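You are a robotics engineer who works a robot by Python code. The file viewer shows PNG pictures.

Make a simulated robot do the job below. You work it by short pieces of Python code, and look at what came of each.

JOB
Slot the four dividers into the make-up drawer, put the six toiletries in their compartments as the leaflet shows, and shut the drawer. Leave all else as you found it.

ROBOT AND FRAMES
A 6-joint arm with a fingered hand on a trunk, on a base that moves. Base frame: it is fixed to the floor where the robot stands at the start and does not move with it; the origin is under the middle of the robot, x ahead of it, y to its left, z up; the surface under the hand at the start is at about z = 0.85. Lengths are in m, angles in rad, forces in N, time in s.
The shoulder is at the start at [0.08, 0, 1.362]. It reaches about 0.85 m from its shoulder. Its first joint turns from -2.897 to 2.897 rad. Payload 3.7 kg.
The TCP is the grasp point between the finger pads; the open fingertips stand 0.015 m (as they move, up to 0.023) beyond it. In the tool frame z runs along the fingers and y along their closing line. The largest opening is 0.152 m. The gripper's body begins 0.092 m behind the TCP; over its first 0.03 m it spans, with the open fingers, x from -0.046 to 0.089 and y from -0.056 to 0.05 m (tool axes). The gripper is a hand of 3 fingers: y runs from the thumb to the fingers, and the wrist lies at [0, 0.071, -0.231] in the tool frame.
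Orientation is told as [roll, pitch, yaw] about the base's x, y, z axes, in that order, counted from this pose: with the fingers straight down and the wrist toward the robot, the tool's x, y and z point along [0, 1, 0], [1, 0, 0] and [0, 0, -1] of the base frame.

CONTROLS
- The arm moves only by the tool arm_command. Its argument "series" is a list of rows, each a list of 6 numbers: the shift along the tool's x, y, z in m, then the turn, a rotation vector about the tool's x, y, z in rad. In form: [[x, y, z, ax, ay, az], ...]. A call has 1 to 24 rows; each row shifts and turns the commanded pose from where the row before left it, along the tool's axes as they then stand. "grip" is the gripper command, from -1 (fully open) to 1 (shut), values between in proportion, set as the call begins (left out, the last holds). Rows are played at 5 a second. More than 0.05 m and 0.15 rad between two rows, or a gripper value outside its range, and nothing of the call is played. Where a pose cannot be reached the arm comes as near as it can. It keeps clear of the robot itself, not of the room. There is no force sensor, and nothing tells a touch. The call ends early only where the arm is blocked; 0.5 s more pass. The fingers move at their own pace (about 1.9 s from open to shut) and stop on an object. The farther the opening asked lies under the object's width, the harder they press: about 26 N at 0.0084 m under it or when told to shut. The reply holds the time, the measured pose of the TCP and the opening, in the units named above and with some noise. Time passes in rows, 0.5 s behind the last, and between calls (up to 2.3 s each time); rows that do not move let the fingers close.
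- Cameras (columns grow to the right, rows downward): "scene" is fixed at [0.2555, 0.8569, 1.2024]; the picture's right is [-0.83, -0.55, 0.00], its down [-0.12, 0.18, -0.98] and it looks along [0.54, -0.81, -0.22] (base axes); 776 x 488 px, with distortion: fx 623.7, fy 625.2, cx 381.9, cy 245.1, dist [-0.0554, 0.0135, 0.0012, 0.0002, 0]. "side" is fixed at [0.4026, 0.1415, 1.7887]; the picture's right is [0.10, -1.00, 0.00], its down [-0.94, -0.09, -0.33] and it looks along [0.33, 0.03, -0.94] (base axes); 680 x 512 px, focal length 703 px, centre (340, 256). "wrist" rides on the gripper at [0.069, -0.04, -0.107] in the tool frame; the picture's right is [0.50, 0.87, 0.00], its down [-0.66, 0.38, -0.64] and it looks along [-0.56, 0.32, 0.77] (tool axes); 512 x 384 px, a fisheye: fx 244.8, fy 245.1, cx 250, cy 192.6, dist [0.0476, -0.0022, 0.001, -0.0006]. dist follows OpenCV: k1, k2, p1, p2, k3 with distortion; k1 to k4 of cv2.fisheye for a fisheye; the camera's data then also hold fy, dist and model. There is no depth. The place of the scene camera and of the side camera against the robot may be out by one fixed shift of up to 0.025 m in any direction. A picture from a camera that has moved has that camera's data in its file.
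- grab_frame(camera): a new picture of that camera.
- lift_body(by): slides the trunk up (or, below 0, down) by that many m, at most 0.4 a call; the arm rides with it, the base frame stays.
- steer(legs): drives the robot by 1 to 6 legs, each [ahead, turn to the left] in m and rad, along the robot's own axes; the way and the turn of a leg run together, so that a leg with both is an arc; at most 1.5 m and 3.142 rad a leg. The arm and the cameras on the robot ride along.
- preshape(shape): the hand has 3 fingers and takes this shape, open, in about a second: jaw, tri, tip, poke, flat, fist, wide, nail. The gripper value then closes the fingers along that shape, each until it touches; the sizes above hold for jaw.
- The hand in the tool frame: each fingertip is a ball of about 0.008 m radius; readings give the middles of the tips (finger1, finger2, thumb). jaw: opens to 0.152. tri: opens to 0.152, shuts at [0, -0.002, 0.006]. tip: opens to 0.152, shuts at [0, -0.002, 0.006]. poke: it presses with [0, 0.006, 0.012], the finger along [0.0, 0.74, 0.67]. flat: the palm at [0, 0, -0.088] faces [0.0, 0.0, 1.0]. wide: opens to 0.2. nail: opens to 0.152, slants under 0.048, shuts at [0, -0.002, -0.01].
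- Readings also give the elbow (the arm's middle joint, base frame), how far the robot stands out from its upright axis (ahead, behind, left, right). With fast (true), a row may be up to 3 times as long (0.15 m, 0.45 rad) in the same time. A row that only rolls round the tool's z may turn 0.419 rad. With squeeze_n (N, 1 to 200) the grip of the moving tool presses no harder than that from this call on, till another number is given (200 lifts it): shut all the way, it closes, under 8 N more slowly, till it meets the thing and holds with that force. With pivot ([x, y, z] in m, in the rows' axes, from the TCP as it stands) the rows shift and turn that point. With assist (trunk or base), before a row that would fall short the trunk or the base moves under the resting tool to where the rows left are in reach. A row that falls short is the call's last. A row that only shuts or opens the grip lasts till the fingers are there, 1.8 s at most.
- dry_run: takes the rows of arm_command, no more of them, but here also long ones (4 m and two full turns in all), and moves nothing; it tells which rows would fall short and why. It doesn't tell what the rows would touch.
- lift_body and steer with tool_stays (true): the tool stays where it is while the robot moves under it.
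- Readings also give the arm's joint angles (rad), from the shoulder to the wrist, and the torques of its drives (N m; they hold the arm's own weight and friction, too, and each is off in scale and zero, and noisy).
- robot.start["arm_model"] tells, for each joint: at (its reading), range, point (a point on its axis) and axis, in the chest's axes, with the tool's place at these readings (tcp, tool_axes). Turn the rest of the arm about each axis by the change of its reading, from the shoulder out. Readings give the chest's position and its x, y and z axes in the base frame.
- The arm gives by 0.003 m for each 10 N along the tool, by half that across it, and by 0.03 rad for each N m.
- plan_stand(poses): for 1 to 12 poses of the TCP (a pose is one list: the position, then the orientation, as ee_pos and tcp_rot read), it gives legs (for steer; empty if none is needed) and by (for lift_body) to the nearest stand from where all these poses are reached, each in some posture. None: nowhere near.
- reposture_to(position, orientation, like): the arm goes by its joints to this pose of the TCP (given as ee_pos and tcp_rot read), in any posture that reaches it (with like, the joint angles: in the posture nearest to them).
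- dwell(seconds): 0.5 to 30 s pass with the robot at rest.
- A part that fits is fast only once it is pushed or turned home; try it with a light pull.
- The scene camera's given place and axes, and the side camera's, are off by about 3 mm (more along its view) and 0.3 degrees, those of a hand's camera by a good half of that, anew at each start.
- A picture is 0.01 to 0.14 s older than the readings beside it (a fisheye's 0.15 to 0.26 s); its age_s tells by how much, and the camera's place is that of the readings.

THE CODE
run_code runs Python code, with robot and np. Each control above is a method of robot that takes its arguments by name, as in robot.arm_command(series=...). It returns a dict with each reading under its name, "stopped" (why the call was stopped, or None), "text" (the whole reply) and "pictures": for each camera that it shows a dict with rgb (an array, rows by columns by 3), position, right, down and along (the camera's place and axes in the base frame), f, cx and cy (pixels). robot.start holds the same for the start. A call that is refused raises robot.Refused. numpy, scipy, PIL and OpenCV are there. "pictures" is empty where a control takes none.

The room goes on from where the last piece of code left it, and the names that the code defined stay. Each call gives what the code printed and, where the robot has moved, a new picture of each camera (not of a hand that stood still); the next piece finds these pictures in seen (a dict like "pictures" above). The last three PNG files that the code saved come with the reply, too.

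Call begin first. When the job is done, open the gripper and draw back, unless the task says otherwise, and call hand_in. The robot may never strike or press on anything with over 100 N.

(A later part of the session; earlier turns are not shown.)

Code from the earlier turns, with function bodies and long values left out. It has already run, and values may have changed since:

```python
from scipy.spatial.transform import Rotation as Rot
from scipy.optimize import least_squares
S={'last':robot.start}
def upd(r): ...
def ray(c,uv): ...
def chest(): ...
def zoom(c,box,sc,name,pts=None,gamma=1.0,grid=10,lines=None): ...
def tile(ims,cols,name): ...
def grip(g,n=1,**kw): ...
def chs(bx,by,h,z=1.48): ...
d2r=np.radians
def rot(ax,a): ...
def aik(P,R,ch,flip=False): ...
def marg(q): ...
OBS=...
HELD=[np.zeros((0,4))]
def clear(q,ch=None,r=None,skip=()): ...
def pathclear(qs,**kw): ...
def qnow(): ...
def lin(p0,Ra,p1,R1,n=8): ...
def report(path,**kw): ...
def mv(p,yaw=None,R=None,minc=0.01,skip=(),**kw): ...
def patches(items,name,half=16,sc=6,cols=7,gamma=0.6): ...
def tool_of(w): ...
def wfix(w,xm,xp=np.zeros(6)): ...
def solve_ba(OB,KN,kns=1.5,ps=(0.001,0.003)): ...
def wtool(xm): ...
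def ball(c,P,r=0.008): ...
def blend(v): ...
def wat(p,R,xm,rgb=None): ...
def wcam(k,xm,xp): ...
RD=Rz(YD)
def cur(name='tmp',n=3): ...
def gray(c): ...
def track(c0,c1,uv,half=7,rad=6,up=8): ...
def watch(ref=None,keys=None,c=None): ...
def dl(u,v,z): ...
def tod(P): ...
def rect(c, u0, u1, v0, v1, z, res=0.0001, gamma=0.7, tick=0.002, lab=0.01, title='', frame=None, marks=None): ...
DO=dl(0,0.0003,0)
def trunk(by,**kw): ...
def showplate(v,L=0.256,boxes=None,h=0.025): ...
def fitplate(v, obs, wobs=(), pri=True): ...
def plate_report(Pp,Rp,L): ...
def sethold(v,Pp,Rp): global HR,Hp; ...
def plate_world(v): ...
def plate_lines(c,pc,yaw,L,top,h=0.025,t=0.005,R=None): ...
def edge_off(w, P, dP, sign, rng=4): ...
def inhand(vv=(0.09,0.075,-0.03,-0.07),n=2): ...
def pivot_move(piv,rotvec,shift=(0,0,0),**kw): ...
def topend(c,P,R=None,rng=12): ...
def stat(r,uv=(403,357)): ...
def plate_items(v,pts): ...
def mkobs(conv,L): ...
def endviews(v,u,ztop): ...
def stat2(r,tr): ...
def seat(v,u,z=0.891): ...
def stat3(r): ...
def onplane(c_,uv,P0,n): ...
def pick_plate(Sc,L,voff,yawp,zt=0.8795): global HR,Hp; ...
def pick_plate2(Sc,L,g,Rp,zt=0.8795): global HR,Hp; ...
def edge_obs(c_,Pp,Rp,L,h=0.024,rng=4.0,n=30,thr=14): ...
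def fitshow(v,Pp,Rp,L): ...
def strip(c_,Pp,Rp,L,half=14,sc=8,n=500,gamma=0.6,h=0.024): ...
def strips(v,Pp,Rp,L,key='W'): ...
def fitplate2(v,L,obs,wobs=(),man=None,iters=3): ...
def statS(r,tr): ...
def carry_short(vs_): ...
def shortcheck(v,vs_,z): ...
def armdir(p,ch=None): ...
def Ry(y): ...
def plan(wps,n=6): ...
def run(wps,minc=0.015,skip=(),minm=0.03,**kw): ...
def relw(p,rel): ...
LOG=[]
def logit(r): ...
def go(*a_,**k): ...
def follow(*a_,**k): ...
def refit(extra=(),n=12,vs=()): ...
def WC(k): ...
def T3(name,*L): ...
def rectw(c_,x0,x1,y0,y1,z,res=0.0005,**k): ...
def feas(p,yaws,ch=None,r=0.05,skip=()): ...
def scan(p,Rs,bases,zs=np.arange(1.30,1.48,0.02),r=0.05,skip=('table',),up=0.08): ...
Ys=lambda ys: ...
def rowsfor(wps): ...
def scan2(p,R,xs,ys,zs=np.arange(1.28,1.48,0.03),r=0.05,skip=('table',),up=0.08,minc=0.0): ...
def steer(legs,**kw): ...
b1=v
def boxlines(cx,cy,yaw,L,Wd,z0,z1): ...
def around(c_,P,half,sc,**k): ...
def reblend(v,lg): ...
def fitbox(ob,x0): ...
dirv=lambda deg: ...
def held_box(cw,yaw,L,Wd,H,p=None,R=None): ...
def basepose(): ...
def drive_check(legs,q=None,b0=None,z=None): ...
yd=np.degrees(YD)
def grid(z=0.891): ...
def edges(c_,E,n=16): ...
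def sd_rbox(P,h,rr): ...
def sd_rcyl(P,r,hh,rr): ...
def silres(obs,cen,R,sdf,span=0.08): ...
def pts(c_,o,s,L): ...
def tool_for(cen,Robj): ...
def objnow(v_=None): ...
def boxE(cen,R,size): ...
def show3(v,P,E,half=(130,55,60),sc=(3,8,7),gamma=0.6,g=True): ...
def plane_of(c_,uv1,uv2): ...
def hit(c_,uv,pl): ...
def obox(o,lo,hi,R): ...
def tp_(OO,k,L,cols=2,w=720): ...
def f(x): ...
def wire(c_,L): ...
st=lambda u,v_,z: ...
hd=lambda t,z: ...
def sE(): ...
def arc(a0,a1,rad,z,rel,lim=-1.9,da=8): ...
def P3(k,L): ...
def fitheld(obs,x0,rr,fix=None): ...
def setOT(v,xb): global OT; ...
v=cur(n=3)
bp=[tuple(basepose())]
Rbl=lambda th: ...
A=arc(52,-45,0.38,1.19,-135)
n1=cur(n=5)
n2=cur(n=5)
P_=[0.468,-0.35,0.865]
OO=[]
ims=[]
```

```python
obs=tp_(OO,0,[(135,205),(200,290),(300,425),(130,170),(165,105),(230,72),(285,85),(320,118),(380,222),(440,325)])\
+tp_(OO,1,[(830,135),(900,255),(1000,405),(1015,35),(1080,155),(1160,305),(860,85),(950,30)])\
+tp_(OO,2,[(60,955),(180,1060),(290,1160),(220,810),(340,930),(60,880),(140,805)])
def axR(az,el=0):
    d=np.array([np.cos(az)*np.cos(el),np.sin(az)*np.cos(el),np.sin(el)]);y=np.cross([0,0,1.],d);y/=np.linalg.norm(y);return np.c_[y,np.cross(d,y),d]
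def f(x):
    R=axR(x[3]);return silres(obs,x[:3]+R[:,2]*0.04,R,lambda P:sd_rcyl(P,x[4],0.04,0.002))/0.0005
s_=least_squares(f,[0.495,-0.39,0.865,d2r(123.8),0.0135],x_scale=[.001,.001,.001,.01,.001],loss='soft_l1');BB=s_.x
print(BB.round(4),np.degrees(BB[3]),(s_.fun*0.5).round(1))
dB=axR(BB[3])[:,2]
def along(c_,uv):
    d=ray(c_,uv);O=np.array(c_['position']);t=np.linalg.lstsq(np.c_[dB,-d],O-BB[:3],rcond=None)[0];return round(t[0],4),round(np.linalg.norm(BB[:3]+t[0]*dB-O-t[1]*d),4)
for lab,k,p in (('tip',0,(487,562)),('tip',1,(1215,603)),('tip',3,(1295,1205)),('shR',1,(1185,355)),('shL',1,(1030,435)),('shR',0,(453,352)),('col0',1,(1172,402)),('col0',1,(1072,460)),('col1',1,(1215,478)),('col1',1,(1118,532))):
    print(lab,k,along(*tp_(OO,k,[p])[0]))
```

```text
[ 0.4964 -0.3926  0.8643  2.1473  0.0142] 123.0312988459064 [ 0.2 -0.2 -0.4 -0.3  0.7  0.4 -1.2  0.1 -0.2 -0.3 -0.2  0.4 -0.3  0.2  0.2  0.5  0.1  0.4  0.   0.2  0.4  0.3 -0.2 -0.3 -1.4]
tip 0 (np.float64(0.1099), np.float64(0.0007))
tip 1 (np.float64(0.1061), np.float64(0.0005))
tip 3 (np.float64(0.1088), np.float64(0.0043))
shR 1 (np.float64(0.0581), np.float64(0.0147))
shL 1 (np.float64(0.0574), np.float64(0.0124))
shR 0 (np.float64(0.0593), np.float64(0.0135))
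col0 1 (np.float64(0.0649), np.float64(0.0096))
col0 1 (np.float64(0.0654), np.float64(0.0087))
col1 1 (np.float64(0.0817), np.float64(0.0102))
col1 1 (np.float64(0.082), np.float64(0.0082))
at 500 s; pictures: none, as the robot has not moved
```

```python
ybl=np.degrees(BB[3])+30
PBl=BB[:3]+0.030*dB-0.0085*dirv(ybl+60);PBl[2]=0.870
run([(PBl+[0,0,0.03],ybl),(PBl,ybl)],skip=('table',),step=0.008)
def cylE(base,R,segs):
    E=[]
    for t0,t1,r_ in segs:
        for t in (t0,t1):
            Pp=[base+R@[r_*np.cos(an),r_*np.sin(an),t] for an in np.linspace(0,2*np.pi,17)];E+=list(zip(Pp[:-1],Pp[1:]))
    return E
segB=[(0,0.057,0.014),(0.065,0.082,0.009),(0.1,0.106,0.004)]
v0=cur(n=2)
grip(0.3);grip(0.40);grip(0.53,n=2)
v=cur(n=3);print(v['r']['fingertips'],v['r']['gripper_width'])
E=cylE(BB[:3],axR(BB[3]),segB)
tile([zoom(vv['W'],(150,60,360,270),3.4,None,gamma=0.7,lines=edges(vv['W'],E,2)+[ball(vv['W'],t) for t in vv['T']]) for vv in(v0,v)],2,'z1.png')
```

```text
margin 0.41 jump 0.02 [(0.024, 'pink', 'fing'), (0.088, 'board', 'fing'), (0.118, 'green', 'fing'), (0.151, 'perf', 'fing')]
t 502.0 pos [0.4867, -0.3641, 0.8704] rot [0.003, 0.002, 2.67] w 0.0701 stop None q [0.974, -0.218, 0.0, 1.82, 0.377, -1.002, 2.525]
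pose [ 0.4872 -0.3628  0.8701] [0.0014 0.0007 2.6707] read-cmd [-0.3 -1.   0.5] [-3.6 -0.4 -0.9]
w 0.0515 [[0.0288, 0.0177, 0.0064], [-0.0291, 0.0175, 0.0058], [-0.0005, -0.0347, 0.0063]] None
w 0.0443 [[0.0255, 0.0147, 0.0054], [-0.0262, 0.0152, 0.0061], [0.0008, -0.0306, 0.0063]] None
w 0.0384 [[0.0244, 0.014, 0.0062], [-0.0185, 0.0091, 0.0041], [0.0004, -0.0211, 0.0033]] None
pose [ 0.4872 -0.3628  0.8701] [0.0013 0.0006 2.6707] read-cmd [-0.3 -0.9  0.4] [-3.6 -0.4 -0.9]
[[0.0263, 0.0145, 0.0056], [-0.0185, 0.0091, 0.0041], [0.0004, -0.0211, 0.0033]] 0.038
at 506 s; pictures: scene, wrist, side, z1.png
```

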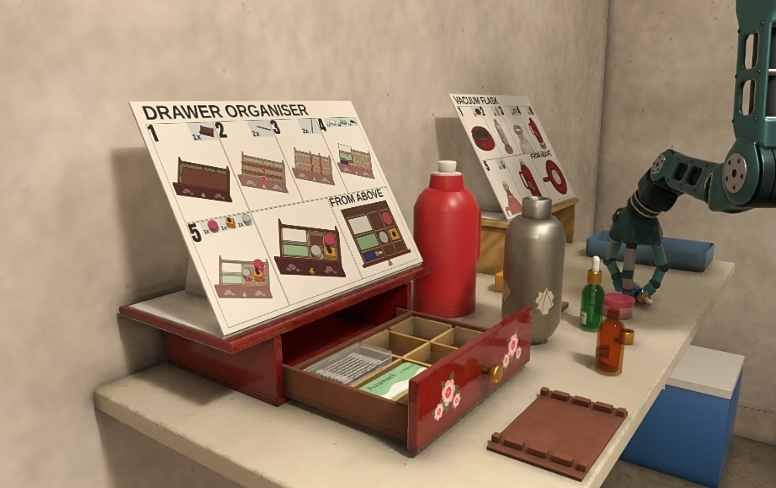

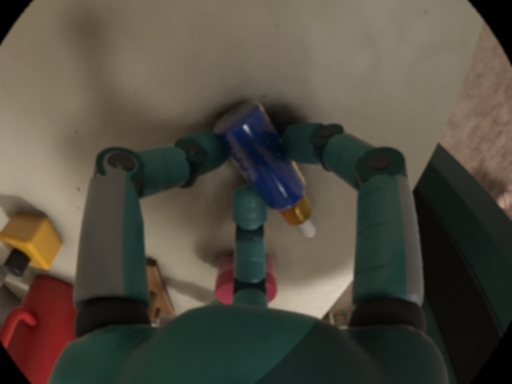

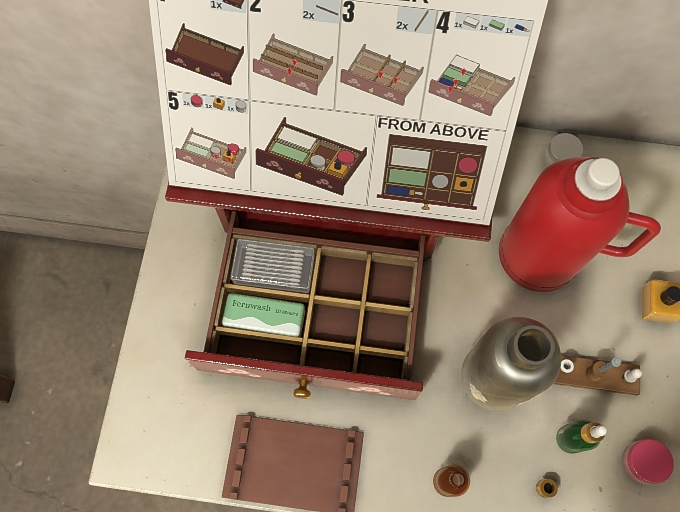

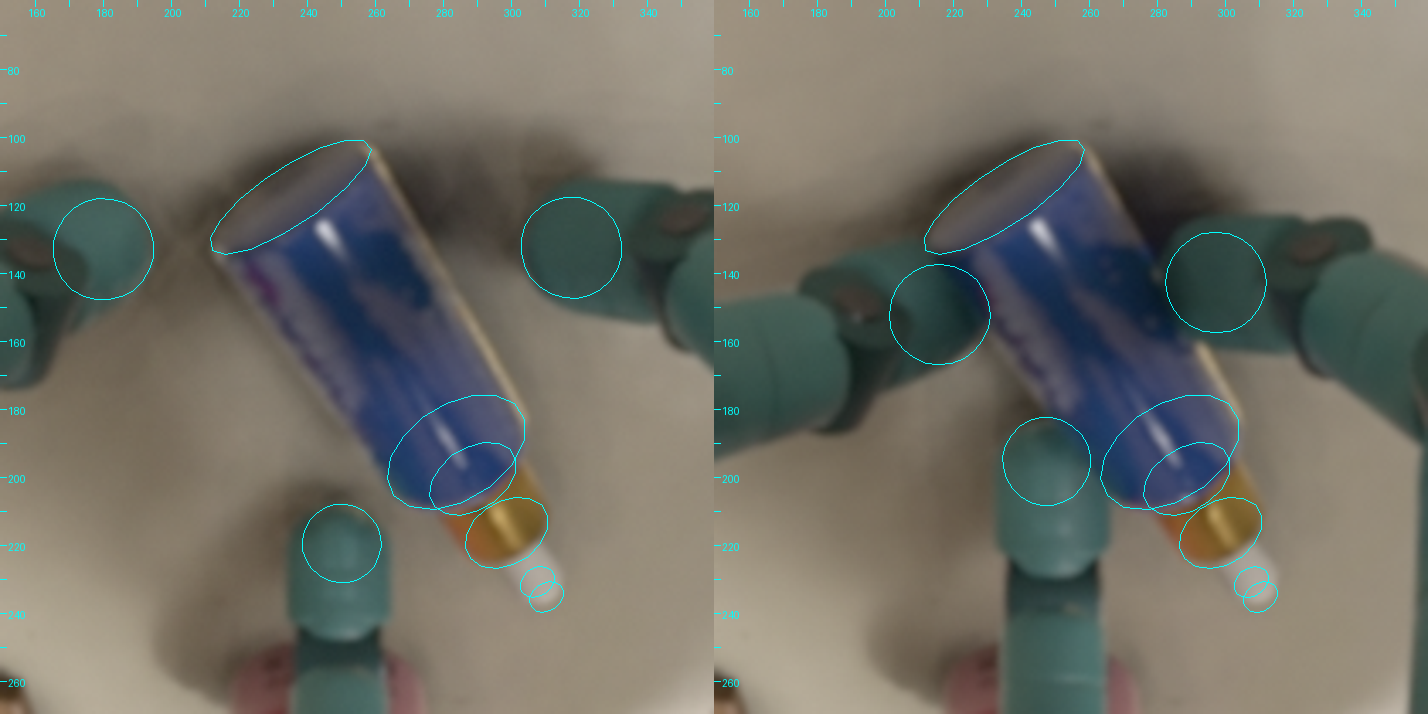

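```python
v0=v
run([(PBl+[0,0,0.02],ybl)],skip=('table',),step=0.006)
upd(robot.dwell(seconds=3))
v=cur(n=3);print(v['r']['fingertips'],v['r']['gripper_width'])
E1=cylE(BB[:3]+[0,0,0.02],axR(BB[3]),segB)
tile([zoom(vv['W'],(150,60,360,270),3.4,None,gamma=0.7,lines=edges(vv['W'],E_,2)+[ball(vv['W'],t) for t in vv['T']]) for vv,E_ in((v0,E),(v,E1))],2,'z1.png')
around(v['SC'],PBl+[0,0,0.02],35,12,gamma=0.7,lines=edges(v['SC'],E1,2))[0].save('z2.png')
```

```text
margin 0.45 jump 0.01 [(0.034, 'pink', 'fing'), (0.092, 'board', 'fing'), (0.127, 'green', 'fing'), (0.154, 'perf', 'fing')]
t 507.7 pos [0.4867, -0.3644, 0.8897] rot [0.003, 0.002, 2.67] w 0.0384 stop None q [0.976, -0.222, 0.0, 1.899, 0.361, -1.07, 2.557]
pose [ 0.487  -0.3635  0.8897] [0.0017 0.0005 2.6702] read-cmd [-0.3 -1.7 -0.4] [-3.6 -0.4 -0.9]
[[0.0263, 0.0145, 0.0056], [-0.0185, 0.0091, 0.0041], [0.0004, -0.0211, 0.0033]] 0.0384
at 511 s; pictures: scene, wrist, side, z1.png, z2.png
```

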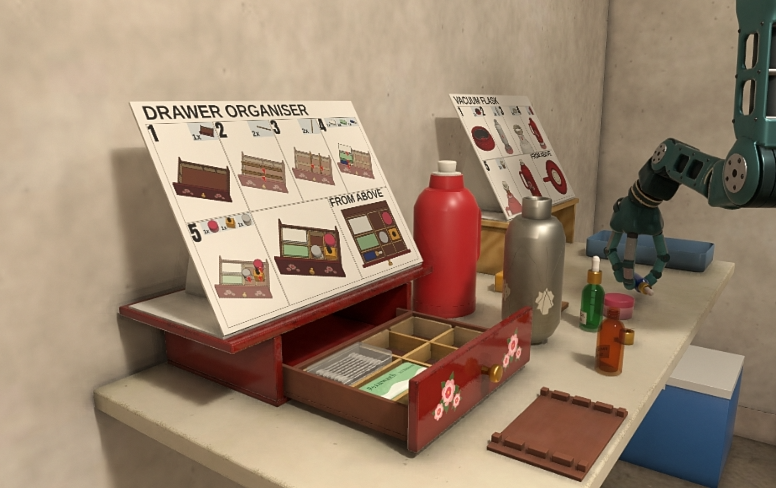

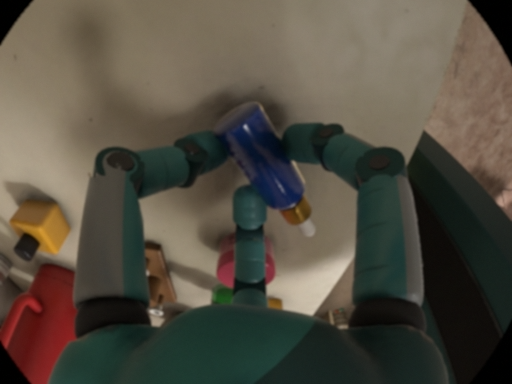

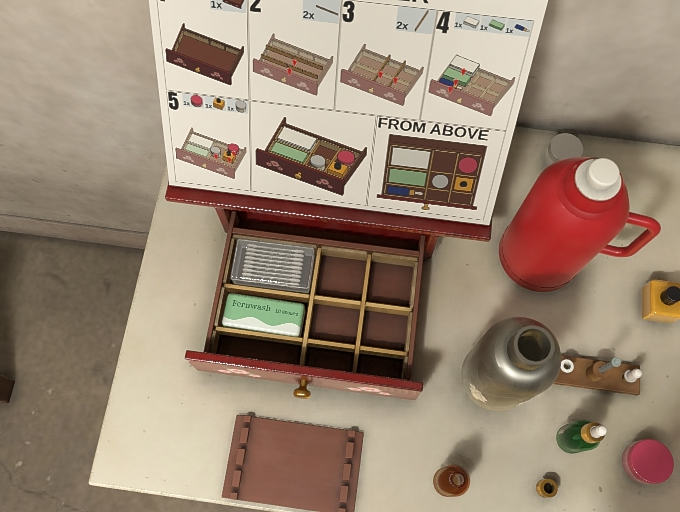

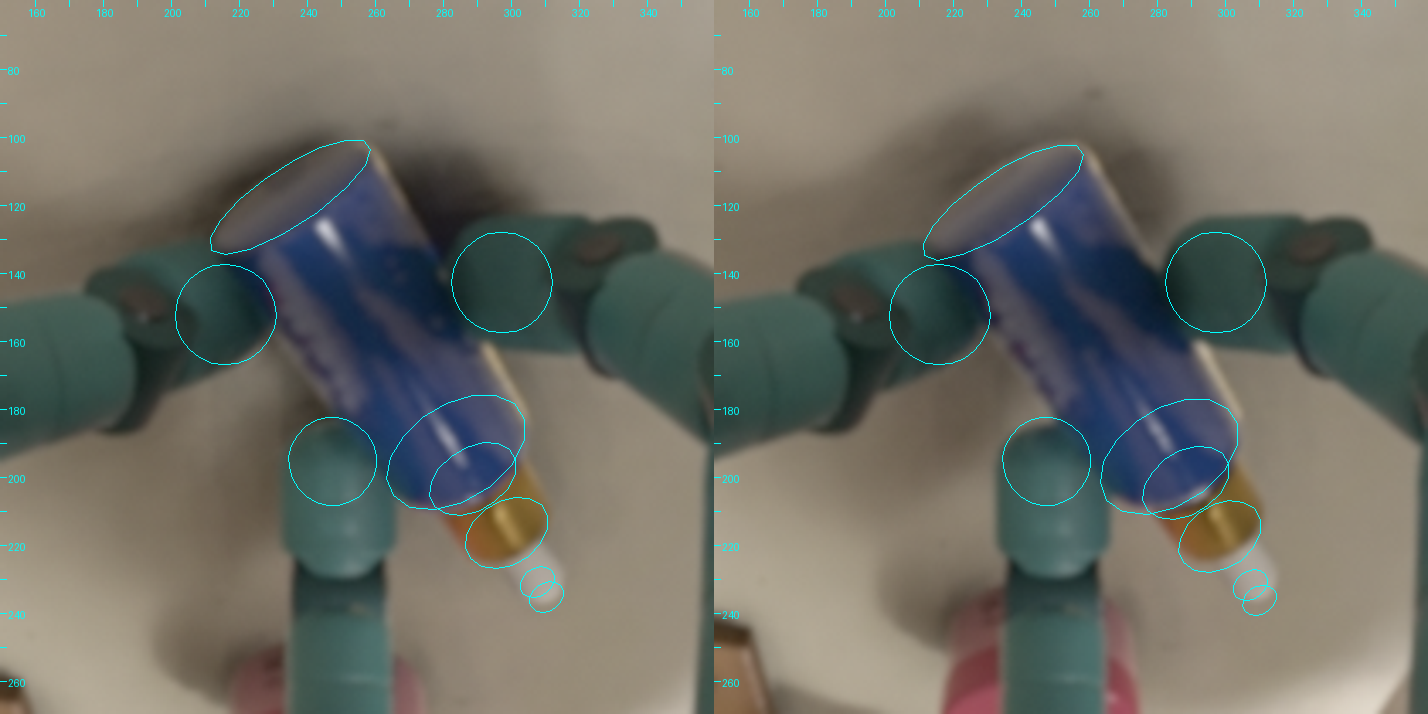

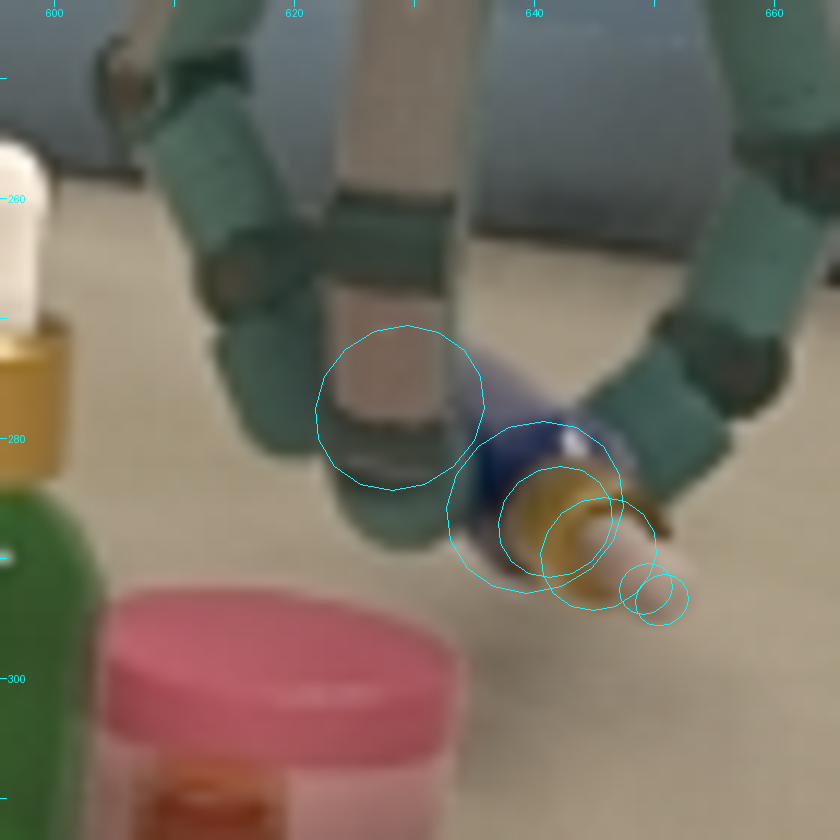

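```python
pb,Rb=v0['b'];OT=(Rb.T@(BB[:3]+0.053*dB-pb),Rb.T@axR(BB[3]))
HELD[0]=[list(OT[0]+OT[1][:,2]*t)+[r_] for t,r_ in((-0.04,0.014),(-0.02,0.014),(0,0.014),(0.02,0.01),(0.047,0.006))]
A=arc(-45,52,0.38,1.19,-135)
run([([0.50,-0.39,0.98],158),([0.54,-0.42,1.08],170)]+[(x[0],x[1]) for x in A],minc=0.03,skip=('table',),step=0.03,astep=0.09)
RB=lambda th:RD@Rot.from_rotvec([0,d2r(th),0]).as_matrix()@axR(-np.pi/2)
run([([0.56,0.22,1.10],rot(np.cross(dirv(52),[0,0,1.]),d2r(10))@Ry(-70)),tool_for(dl(-0.068,0.067,1.02),RB(10))],minc=0.03,step=0.03,astep=0.09)
for z in (1.38,1.39,1.40,1.41):
    ch=(np.r_[chest()[0][:2],z],chest()[1])
    for q in (aik(*tool_for(dl(-0.07,0.067,0.907),RB(20)),ch),aik(S['cp'],S['cR'],ch)):
        print(z,round(marg(q),2),clear(q,ch=ch,skip=('table',))[:3] if q is not None else None)
```

```text
margin 0.06 jump 0.07 [(0.047, 'pink', 'held'), (0.057, 'flask', 'fore'), (0.063, 'thermos', 'held'), (0.094, 'board', 'fing')]
t 520.0 pos [0.5343, 0.1547, 1.1893] rot [0.266, 0.252, -1.419] w 0.0385 stop None q [-0.721, 0.302, 0.0, 2.498, 0.651, -1.895, 2.583]
margin 0.13 jump 0.20 [(0.07, 'flask', 'fore'), (0.072, 'front', 'held'), (0.113, 'knob', 'held'), (0.137, 'cab', 'fing')]
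t 522.2 pos [0.5814, 0.2875, 1.0267] rot [-0.151, 0.088, -1.094] w 0.0385 stop None q [-0.81, 0.702, 0.0, 1.068, 0.785, -1.592, 2.04]
1.38 0.12 [(0.001, 'front', 'fing'), (0.043, 'knob', 'held'), (0.05, 'flask', 'fore')]
1.38 0.22 [(0.044, 'flask', 'fore'), (0.072, 'front', 'held'), (0.113, 'knob', 'held')]
1.39 0.08 [(0.001, 'front', 'fing'), (0.043, 'knob', 'held'), (0.063, 'flask', 'fore')]
1.39 0.24 [(0.049, 'flask', 'fore'), (0.072, 'front', 'held'), (0.113, 'knob', 'held')]
1.4 0.03 [(0.001, 'front', 'fing'), (0.043, 'knob', 'held'), (0.077, 'cab', 'cam')]
1.4 0.26 [(0.054, 'flask', 'fore'), (0.072, 'front', 'held'), (0.113, 'knob', 'held')]
1.41 -1 None
1.41 0.28 [(0.06, 'flask', 'fore'), (0.072, 'front', 'held'), (0.113, 'knob', 'held')]
at 522 s; pictures: scene, wrist, side
```

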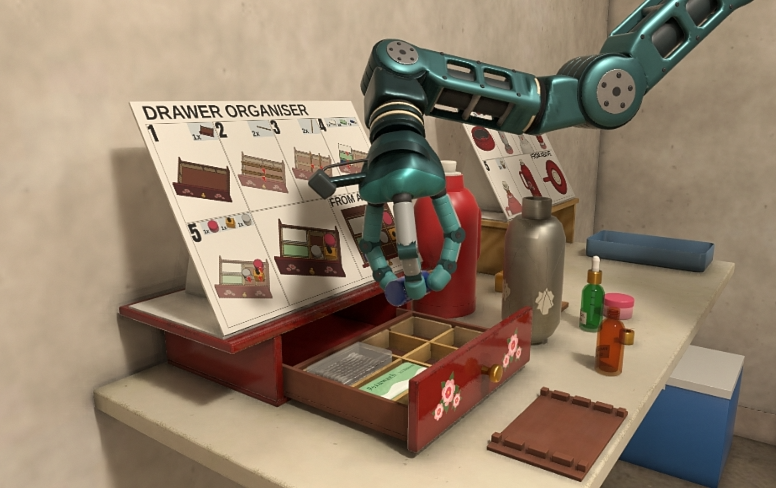

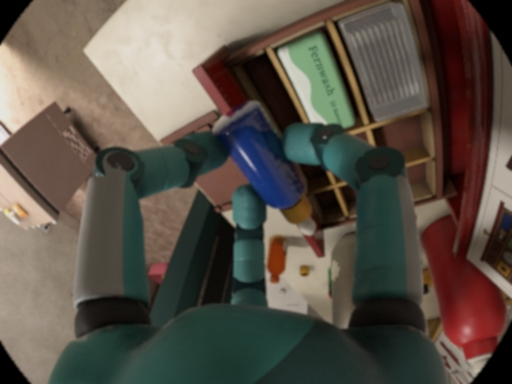

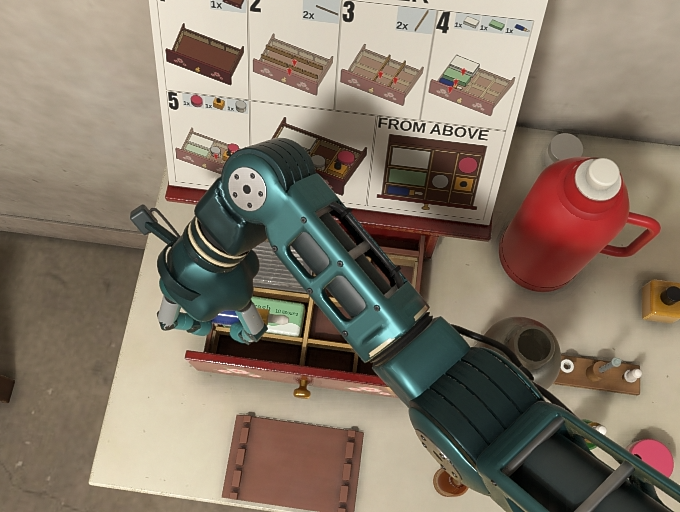

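```python
bx,by,bh=basepose()
for d in (0.03,0.05):
  for z in (1.42,1.44,1.46):
    ch=chs(bx+d*np.cos(d2r(50)),by+d*np.sin(d2r(50)),d2r(50),z)
    for q in (aik(*tool_for(dl(-0.07,0.067,0.907),RB(20)),ch),aik(S['cp'],S['cR'],ch)):
        print(d,z,round(marg(q),2),clear(q,ch=ch,skip=('table','front','knob'))[:2] if q is not None else None)
r=steer([[0,d2r(50)-bh],[0.05,0]],tool_stays=True)
print(qnow())
```

```text
0.03 1.42 0.24 [(0.066, 'flask', 'fore'), (0.077, 'cab', 'cam')]
0.03 1.42 0.12 [(0.068, 'flask', 'fore'), (0.137, 'cab', 'fing')]
0.03 1.44 0.18 [(0.077, 'cab', 'cam'), (0.084, 'flask', 'fore')]
0.03 1.44 0.16 [(0.077, 'flask', 'fore'), (0.137, 'cab', 'fing')]
0.03 1.46 0.09 [(0.077, 'cab', 'cam'), (0.084, 'leaf', 'cam')]
0.03 1.46 0.2 [(0.088, 'flask', 'fore'), (0.137, 'cab', 'fing')]
0.05 1.42 0.31 [(0.057, 'flask', 'fore'), (0.077, 'cab', 'cam')]
0.05 1.42 0.08 [(0.064, 'flask', 'fore'), (0.13, 'amber', 'fore')]
0.05 1.44 0.27 [(0.071, 'flask', 'fore'), (0.077, 'cab', 'cam')]
0.05 1.44 0.12 [(0.072, 'flask', 'fore'), (0.137, 'cab', 'fing')]
0.05 1.46 0.21 [(0.077, 'cab', 'cam'), (0.084, 'leaf', 'cam')]
0.05 1.46 0.17 [(0.082, 'flask', 'fore'), (0.137, 'cab', 'fing')]
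t 531.0 pos [0.5833, 0.2882, 1.0266] rot [-0.151, 0.086, -1.096] w 0.0383 stop None q [0.236, 0.471, 0.0, 1.492, 0.834, -1.833, 2.079]
base [0.2519, -0.1032, 0.885] chest [0.2547, -0.1028, 1.4673] [0.636, 0.268, 0.304, 0.304]
[ 0.2372  0.4663  0.      1.507   0.8353 -1.8391  2.0837]
at 531 s; pictures: scene, wrist, side
```

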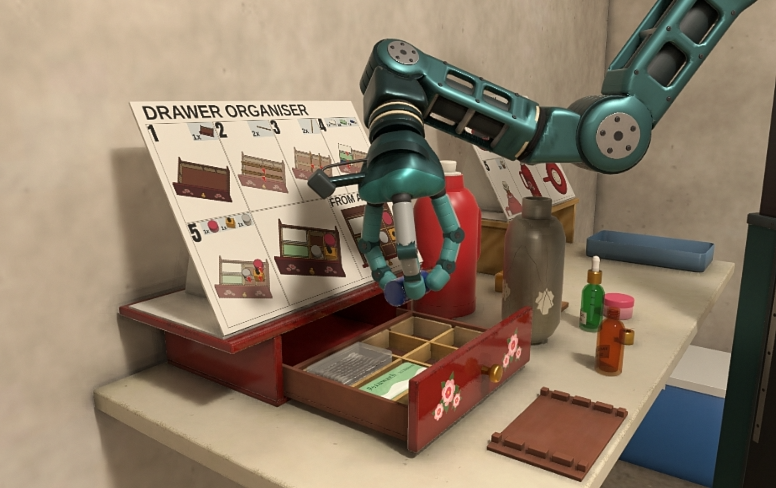

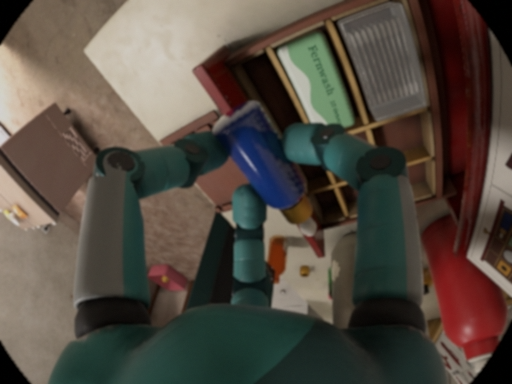

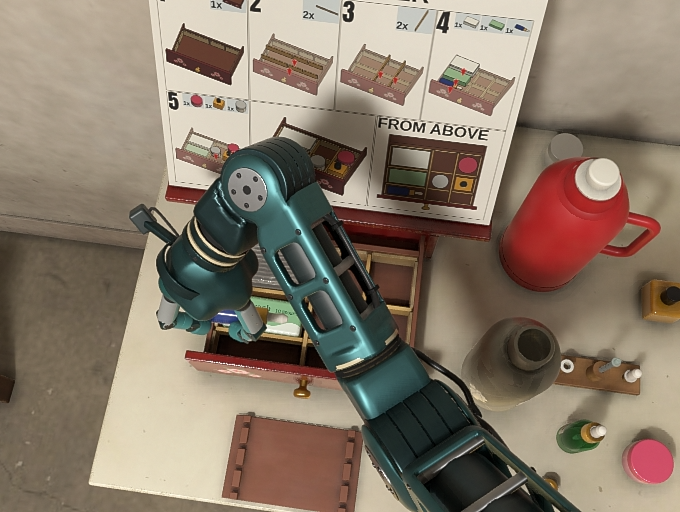

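```python
OBS['front']=obox(DO,[-0.1125,-0.147,0.862],[-0.102,0.147,0.941],RD)
r=trunk(-0.015);LOG.clear()
run([tool_for(dl(-0.058,0.067,0.97),RB(20))],minc=0.01,step=0.02)
run([tool_for(dl(-0.062,0.067,0.93),RB(24))],minc=0.005,step=0.012)
refit()
v=cur(n=5)
def botE(v_=None):
    cen,R=objnow(v_);return cylE(cen-0.053*R[:,2],R,segB)
def panelE(): return [(dl(-0.102,0.147,0.941),dl(-0.102,-0.147,0.941)),(dl(-0.1125,0.147,0.941),dl(-0.1125,-0.147,0.941))]
show3(v,objnow(v)[0],botE(v)+panelE(),half=(110,50,60),sc=(4,9,8))
print([tod(t).round(4) for t in v['T']],tod(objnow(v)[0]),RD.T@objnow(v)[1][:,2])
```

```text
t 532.0 pos [0.5815, 0.2869, 1.0134] rot [-0.151, 0.086, -1.094] w 0.0383 stop None q [0.236, 0.471, 0.0, 1.492, 0.834, -1.834, 2.08]
chest dz -0.014499999999999957
read-cmd [-1.8 -1.3  1.8]
margin 0.19 jump 0.07 [(0.035, 'front', 'fing'), (0.077, 'knob', 'held'), (0.078, 'flask', 'fore'), (0.092, 'cab', 'fing')]
t 532.8 pos [0.5923, 0.2862, 0.9772] rot [-0.305, 0.178, -1.112] w 0.0383 stop None q [0.304, 0.571, 0.0, 1.121, 0.93, -1.777, 1.946]
margin 0.21 jump 0.06 [(0.012, 'front', 'fing'), (0.053, 'knob', 'held'), (0.065, 'table', 'fing'), (0.075, 'cab', 'cam')]
t 534.0 pos [0.5874, 0.2853, 0.9396] rot [-0.365, 0.204, -1.124] w 0.0383 stop None q [0.312, 0.632, 0.0, 0.833, 0.941, -1.684, 1.801]
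frame corr [-1.3 -0.2 -0.1  1.9  0.9  3.7] n 2 rms 0.75
pose [0.5878 0.2856 0.9386] [-0.3658  0.2048 -1.1243] read-cmd [-1.  -0.6  0.8] [-4.1 -3.9 -1.4]
[array([-0.0439,  0.0902,  0.9213]), array([-0.079 ,  0.0727,  0.9404]), array([-0.0798,  0.108 ,  0.9397])] [-0.0635  0.0665  0.9299] [ 0.0032 -1.      0.    ]
at 534 s; pictures: scene, wrist, side, z1.png, z2.png, z3.png
```

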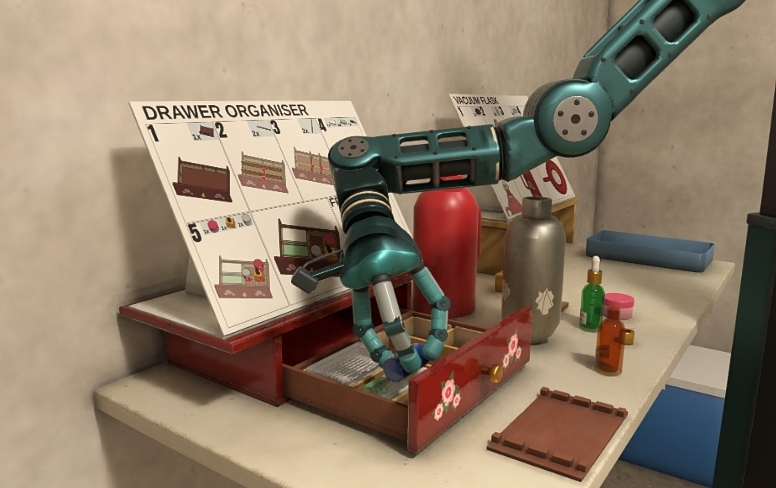

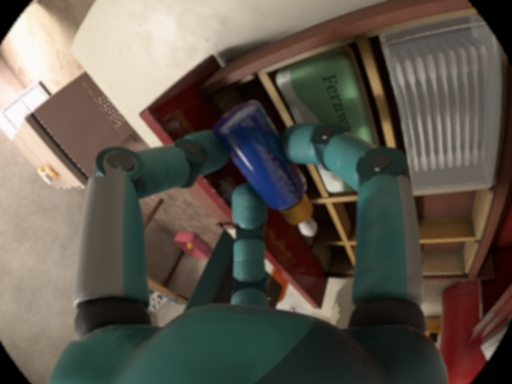

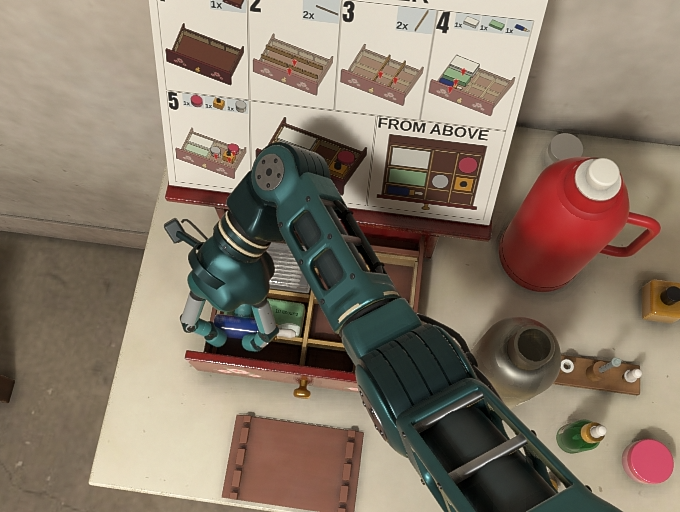

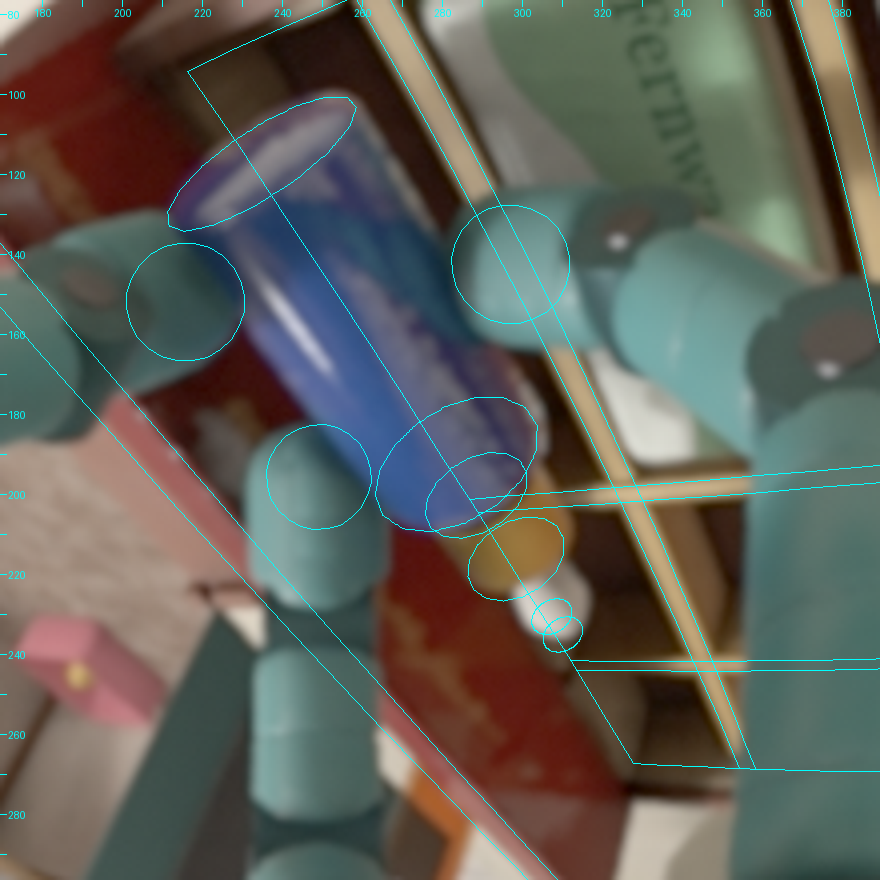

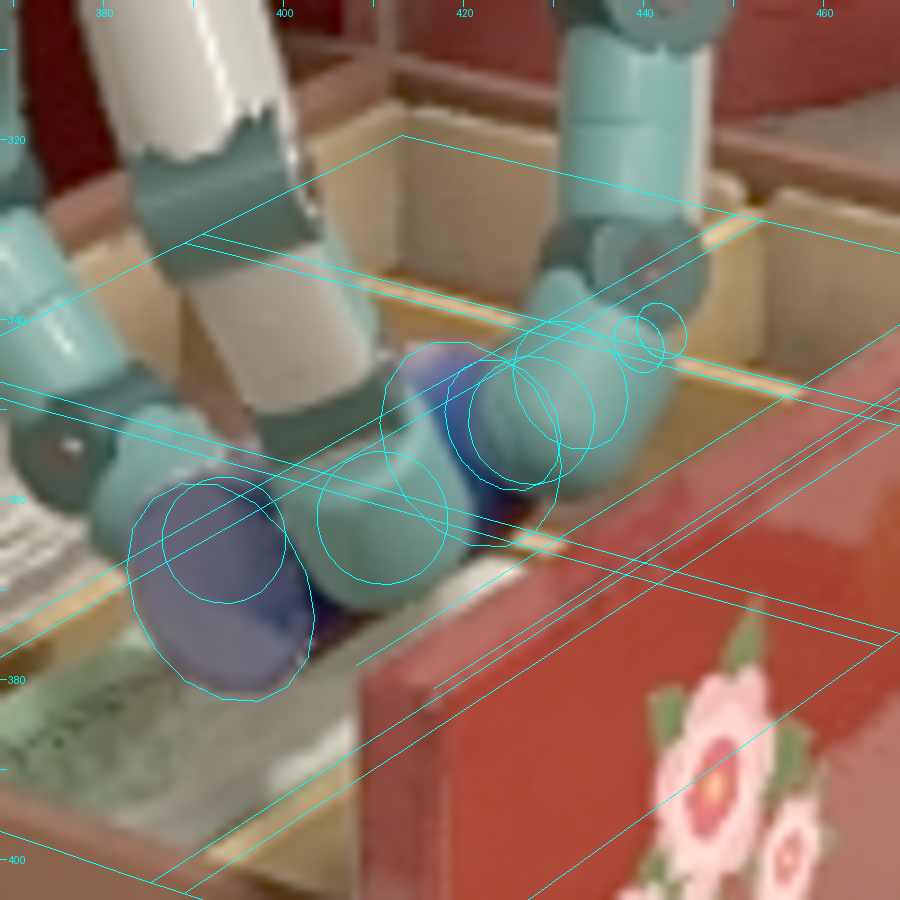

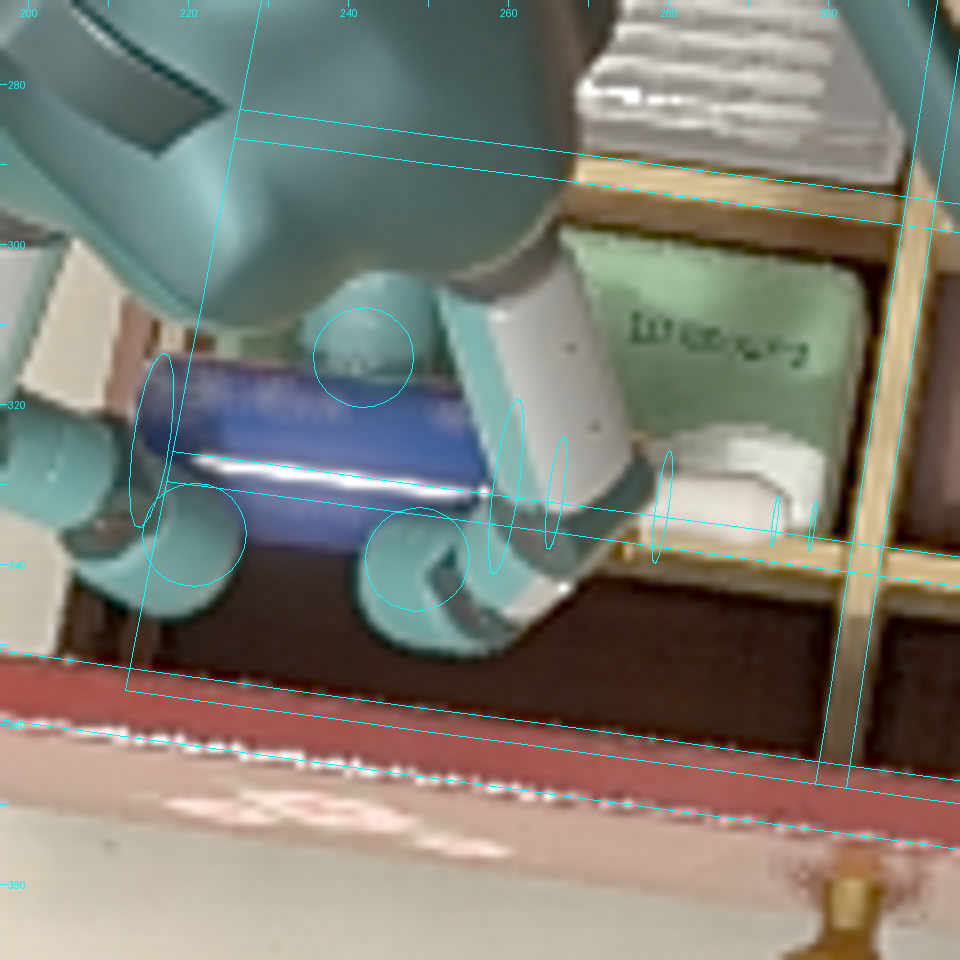

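```python
run([tool_for(dl(-0.068,0.0668,0.92),RB(24)),tool_for(dl(-0.070,0.0668,0.9085),RB(24))],minc=0.0,skip=('table',),step=0.005)
v=cur(n=4)
show3(v,objnow(v)[0],panelE(),half=(110,50,60),sc=(4,9,8),g=False)
print([tod(t).round(4) for t in v['T']],tod(objnow(v)[0]),RD.T@objnow(v)[1][:,2])
```

```text
margin 0.17 jump 0.01 [(0.003, 'front', 'fing'), (0.043, 'knob', 'held'), (0.069, 'cab', 'cam'), (0.072, 'leaf', 'wr')]
t 535.9 pos [0.5822, 0.2856, 0.9175] rot [-0.367, 0.205, -1.133] w 0.0383 stop None q [0.304, 0.632, 0.0, 0.747, 0.937, -1.62, 1.742]
pose [0.5814 0.286  0.9176] [-0.3668  0.2048 -1.13  ] read-cmd [ 1.  -0.6  0.6] [-0.4  0.1 -5.3]
[array([-0.0502,  0.0901,  0.9003]), array([-0.0855,  0.0728,  0.9194]), array([-0.086 ,  0.1081,  0.9187])] [-0.07    0.0666  0.9089] [-0.0022 -1.      0.0005]
at 536 s; pictures: scene, wrist, side, z1.png, z2.png, z3.png
```

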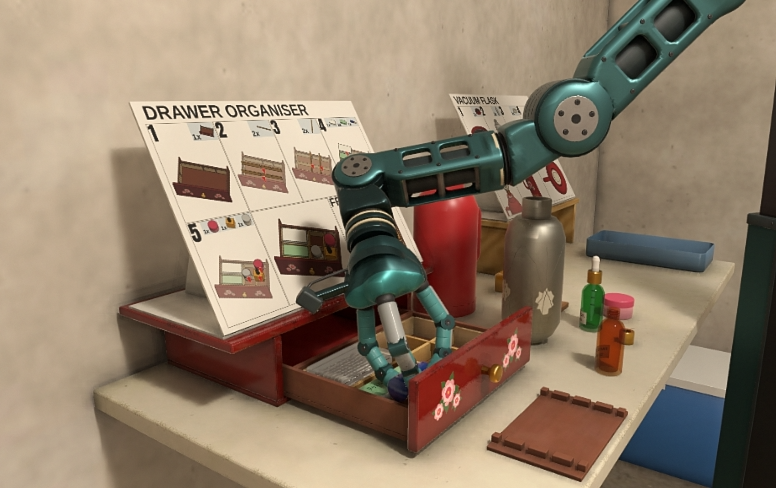

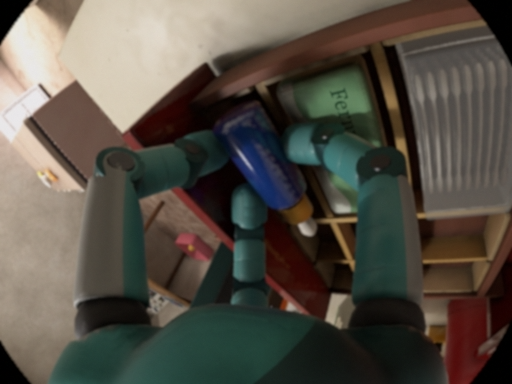

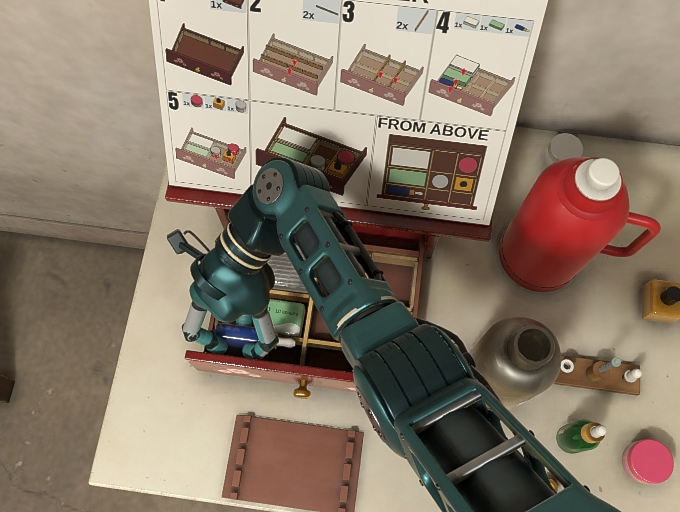

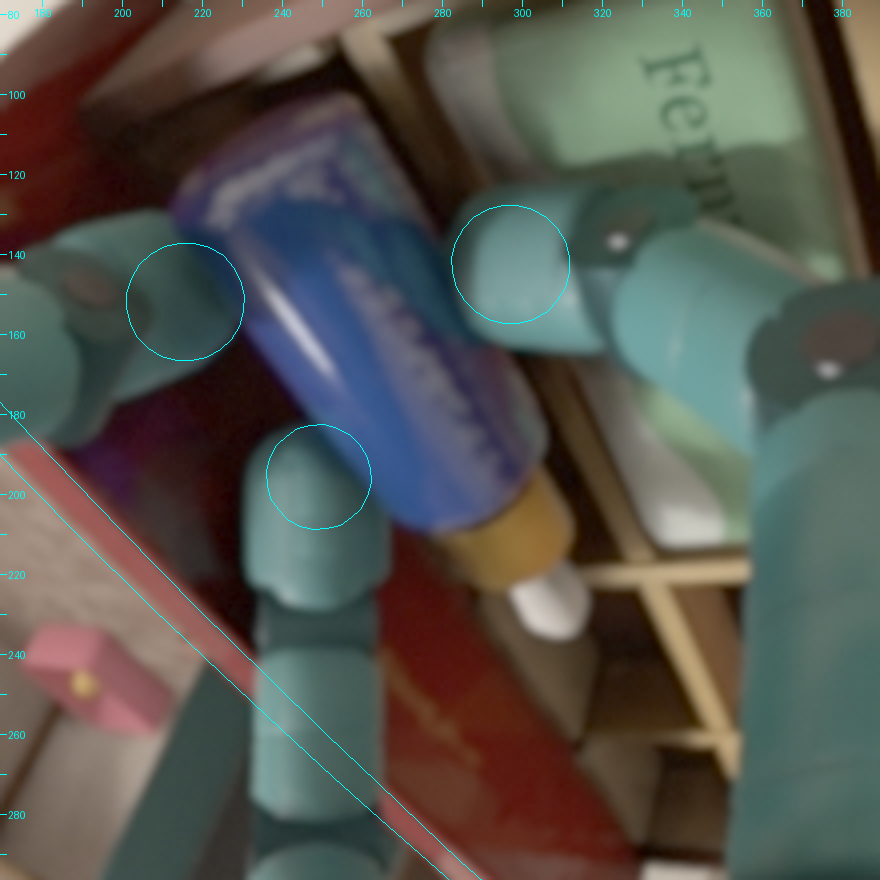

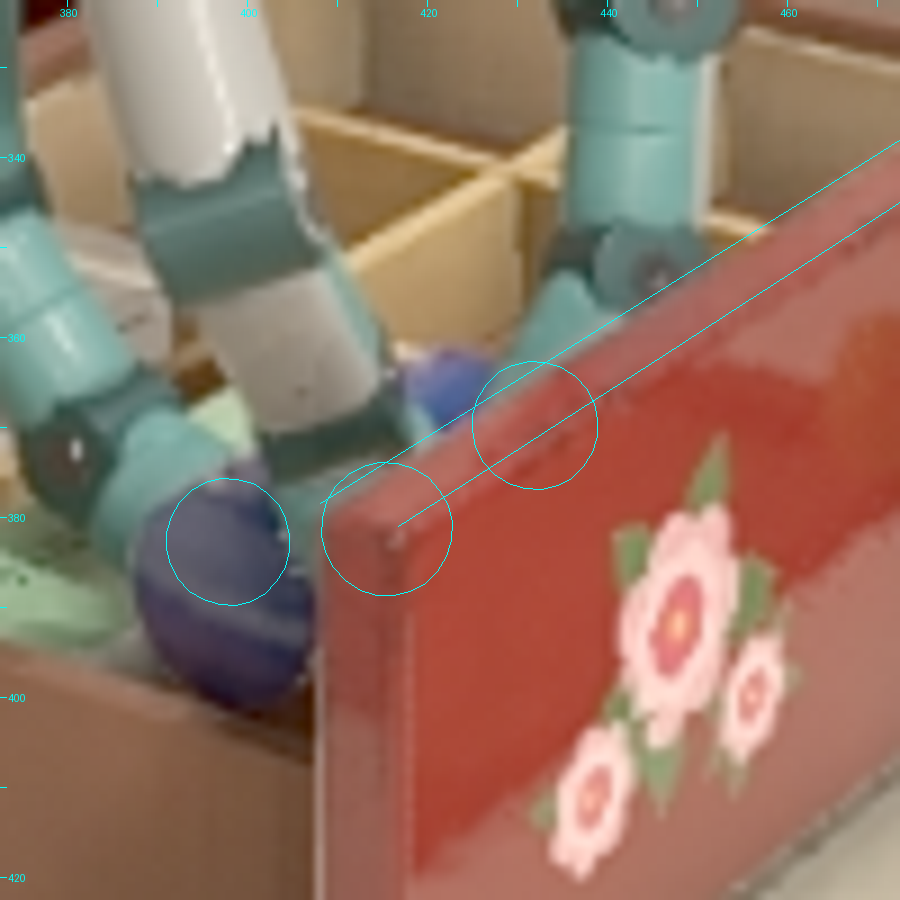

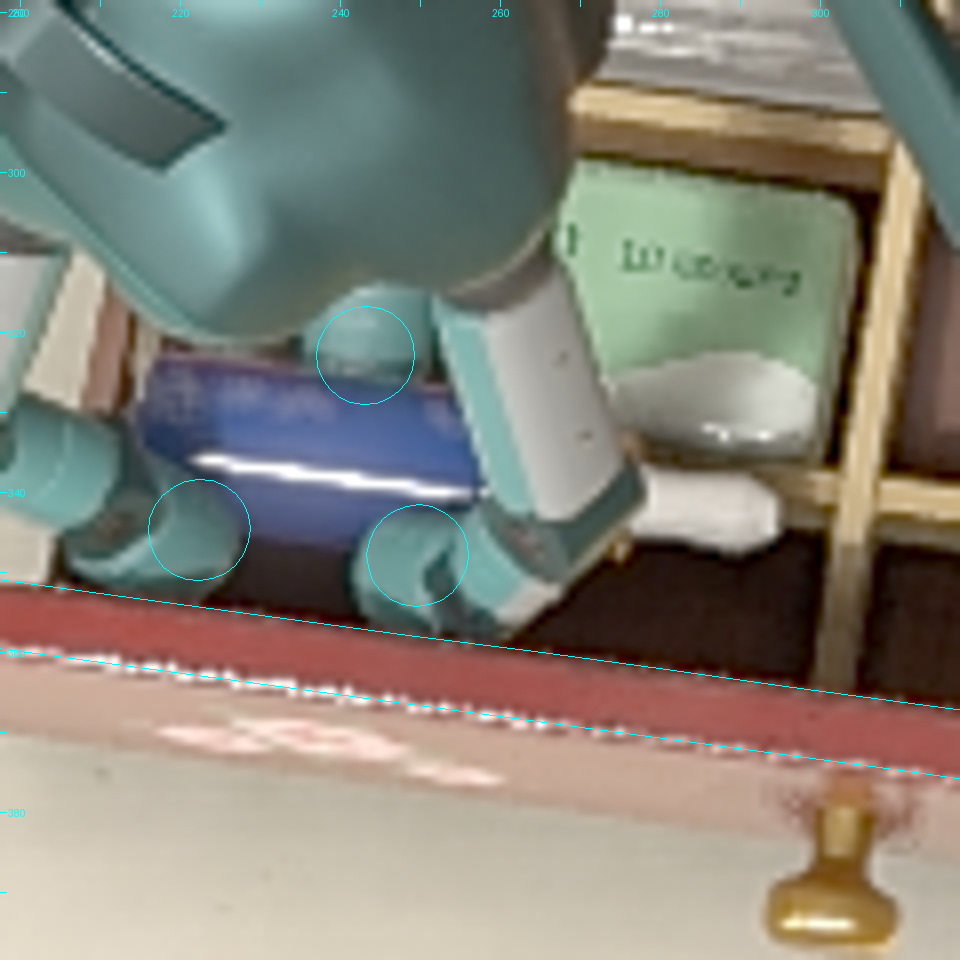

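```python
grip(0.45);grip(0.385)
v=cur(n=3)
show3(v,dl(-0.075,0.067,0.895),panelE(),half=(110,50,60),sc=(4,9,8),g=False,gamma=0.5)
print([tod(t).round(4) for t in v['T']])
```

```text
w 0.0415 [[0.0256, 0.0136, 0.0075], [-0.0242, 0.0136, 0.0046], [0.0002, -0.0294, 0.0061]] None
w 0.046 [[0.0274, 0.0152, 0.0062], [-0.0269, 0.0152, 0.0061], [-0.0009, -0.0321, 0.0062]] None
pose [0.5818 0.2865 0.9177] [-0.3663  0.2048 -1.1286] read-cmd [ 1.5 -0.1  0.9] [-1.7 -1.7 -2.5]
[array([-0.0481,  0.0904,  0.8994]), array([-0.0919,  0.0628,  0.9192]), array([-0.0929,  0.1176,  0.9189])]
at 538 s; pictures: scene, wrist, side, z1.png, z2.png, z3.png
```

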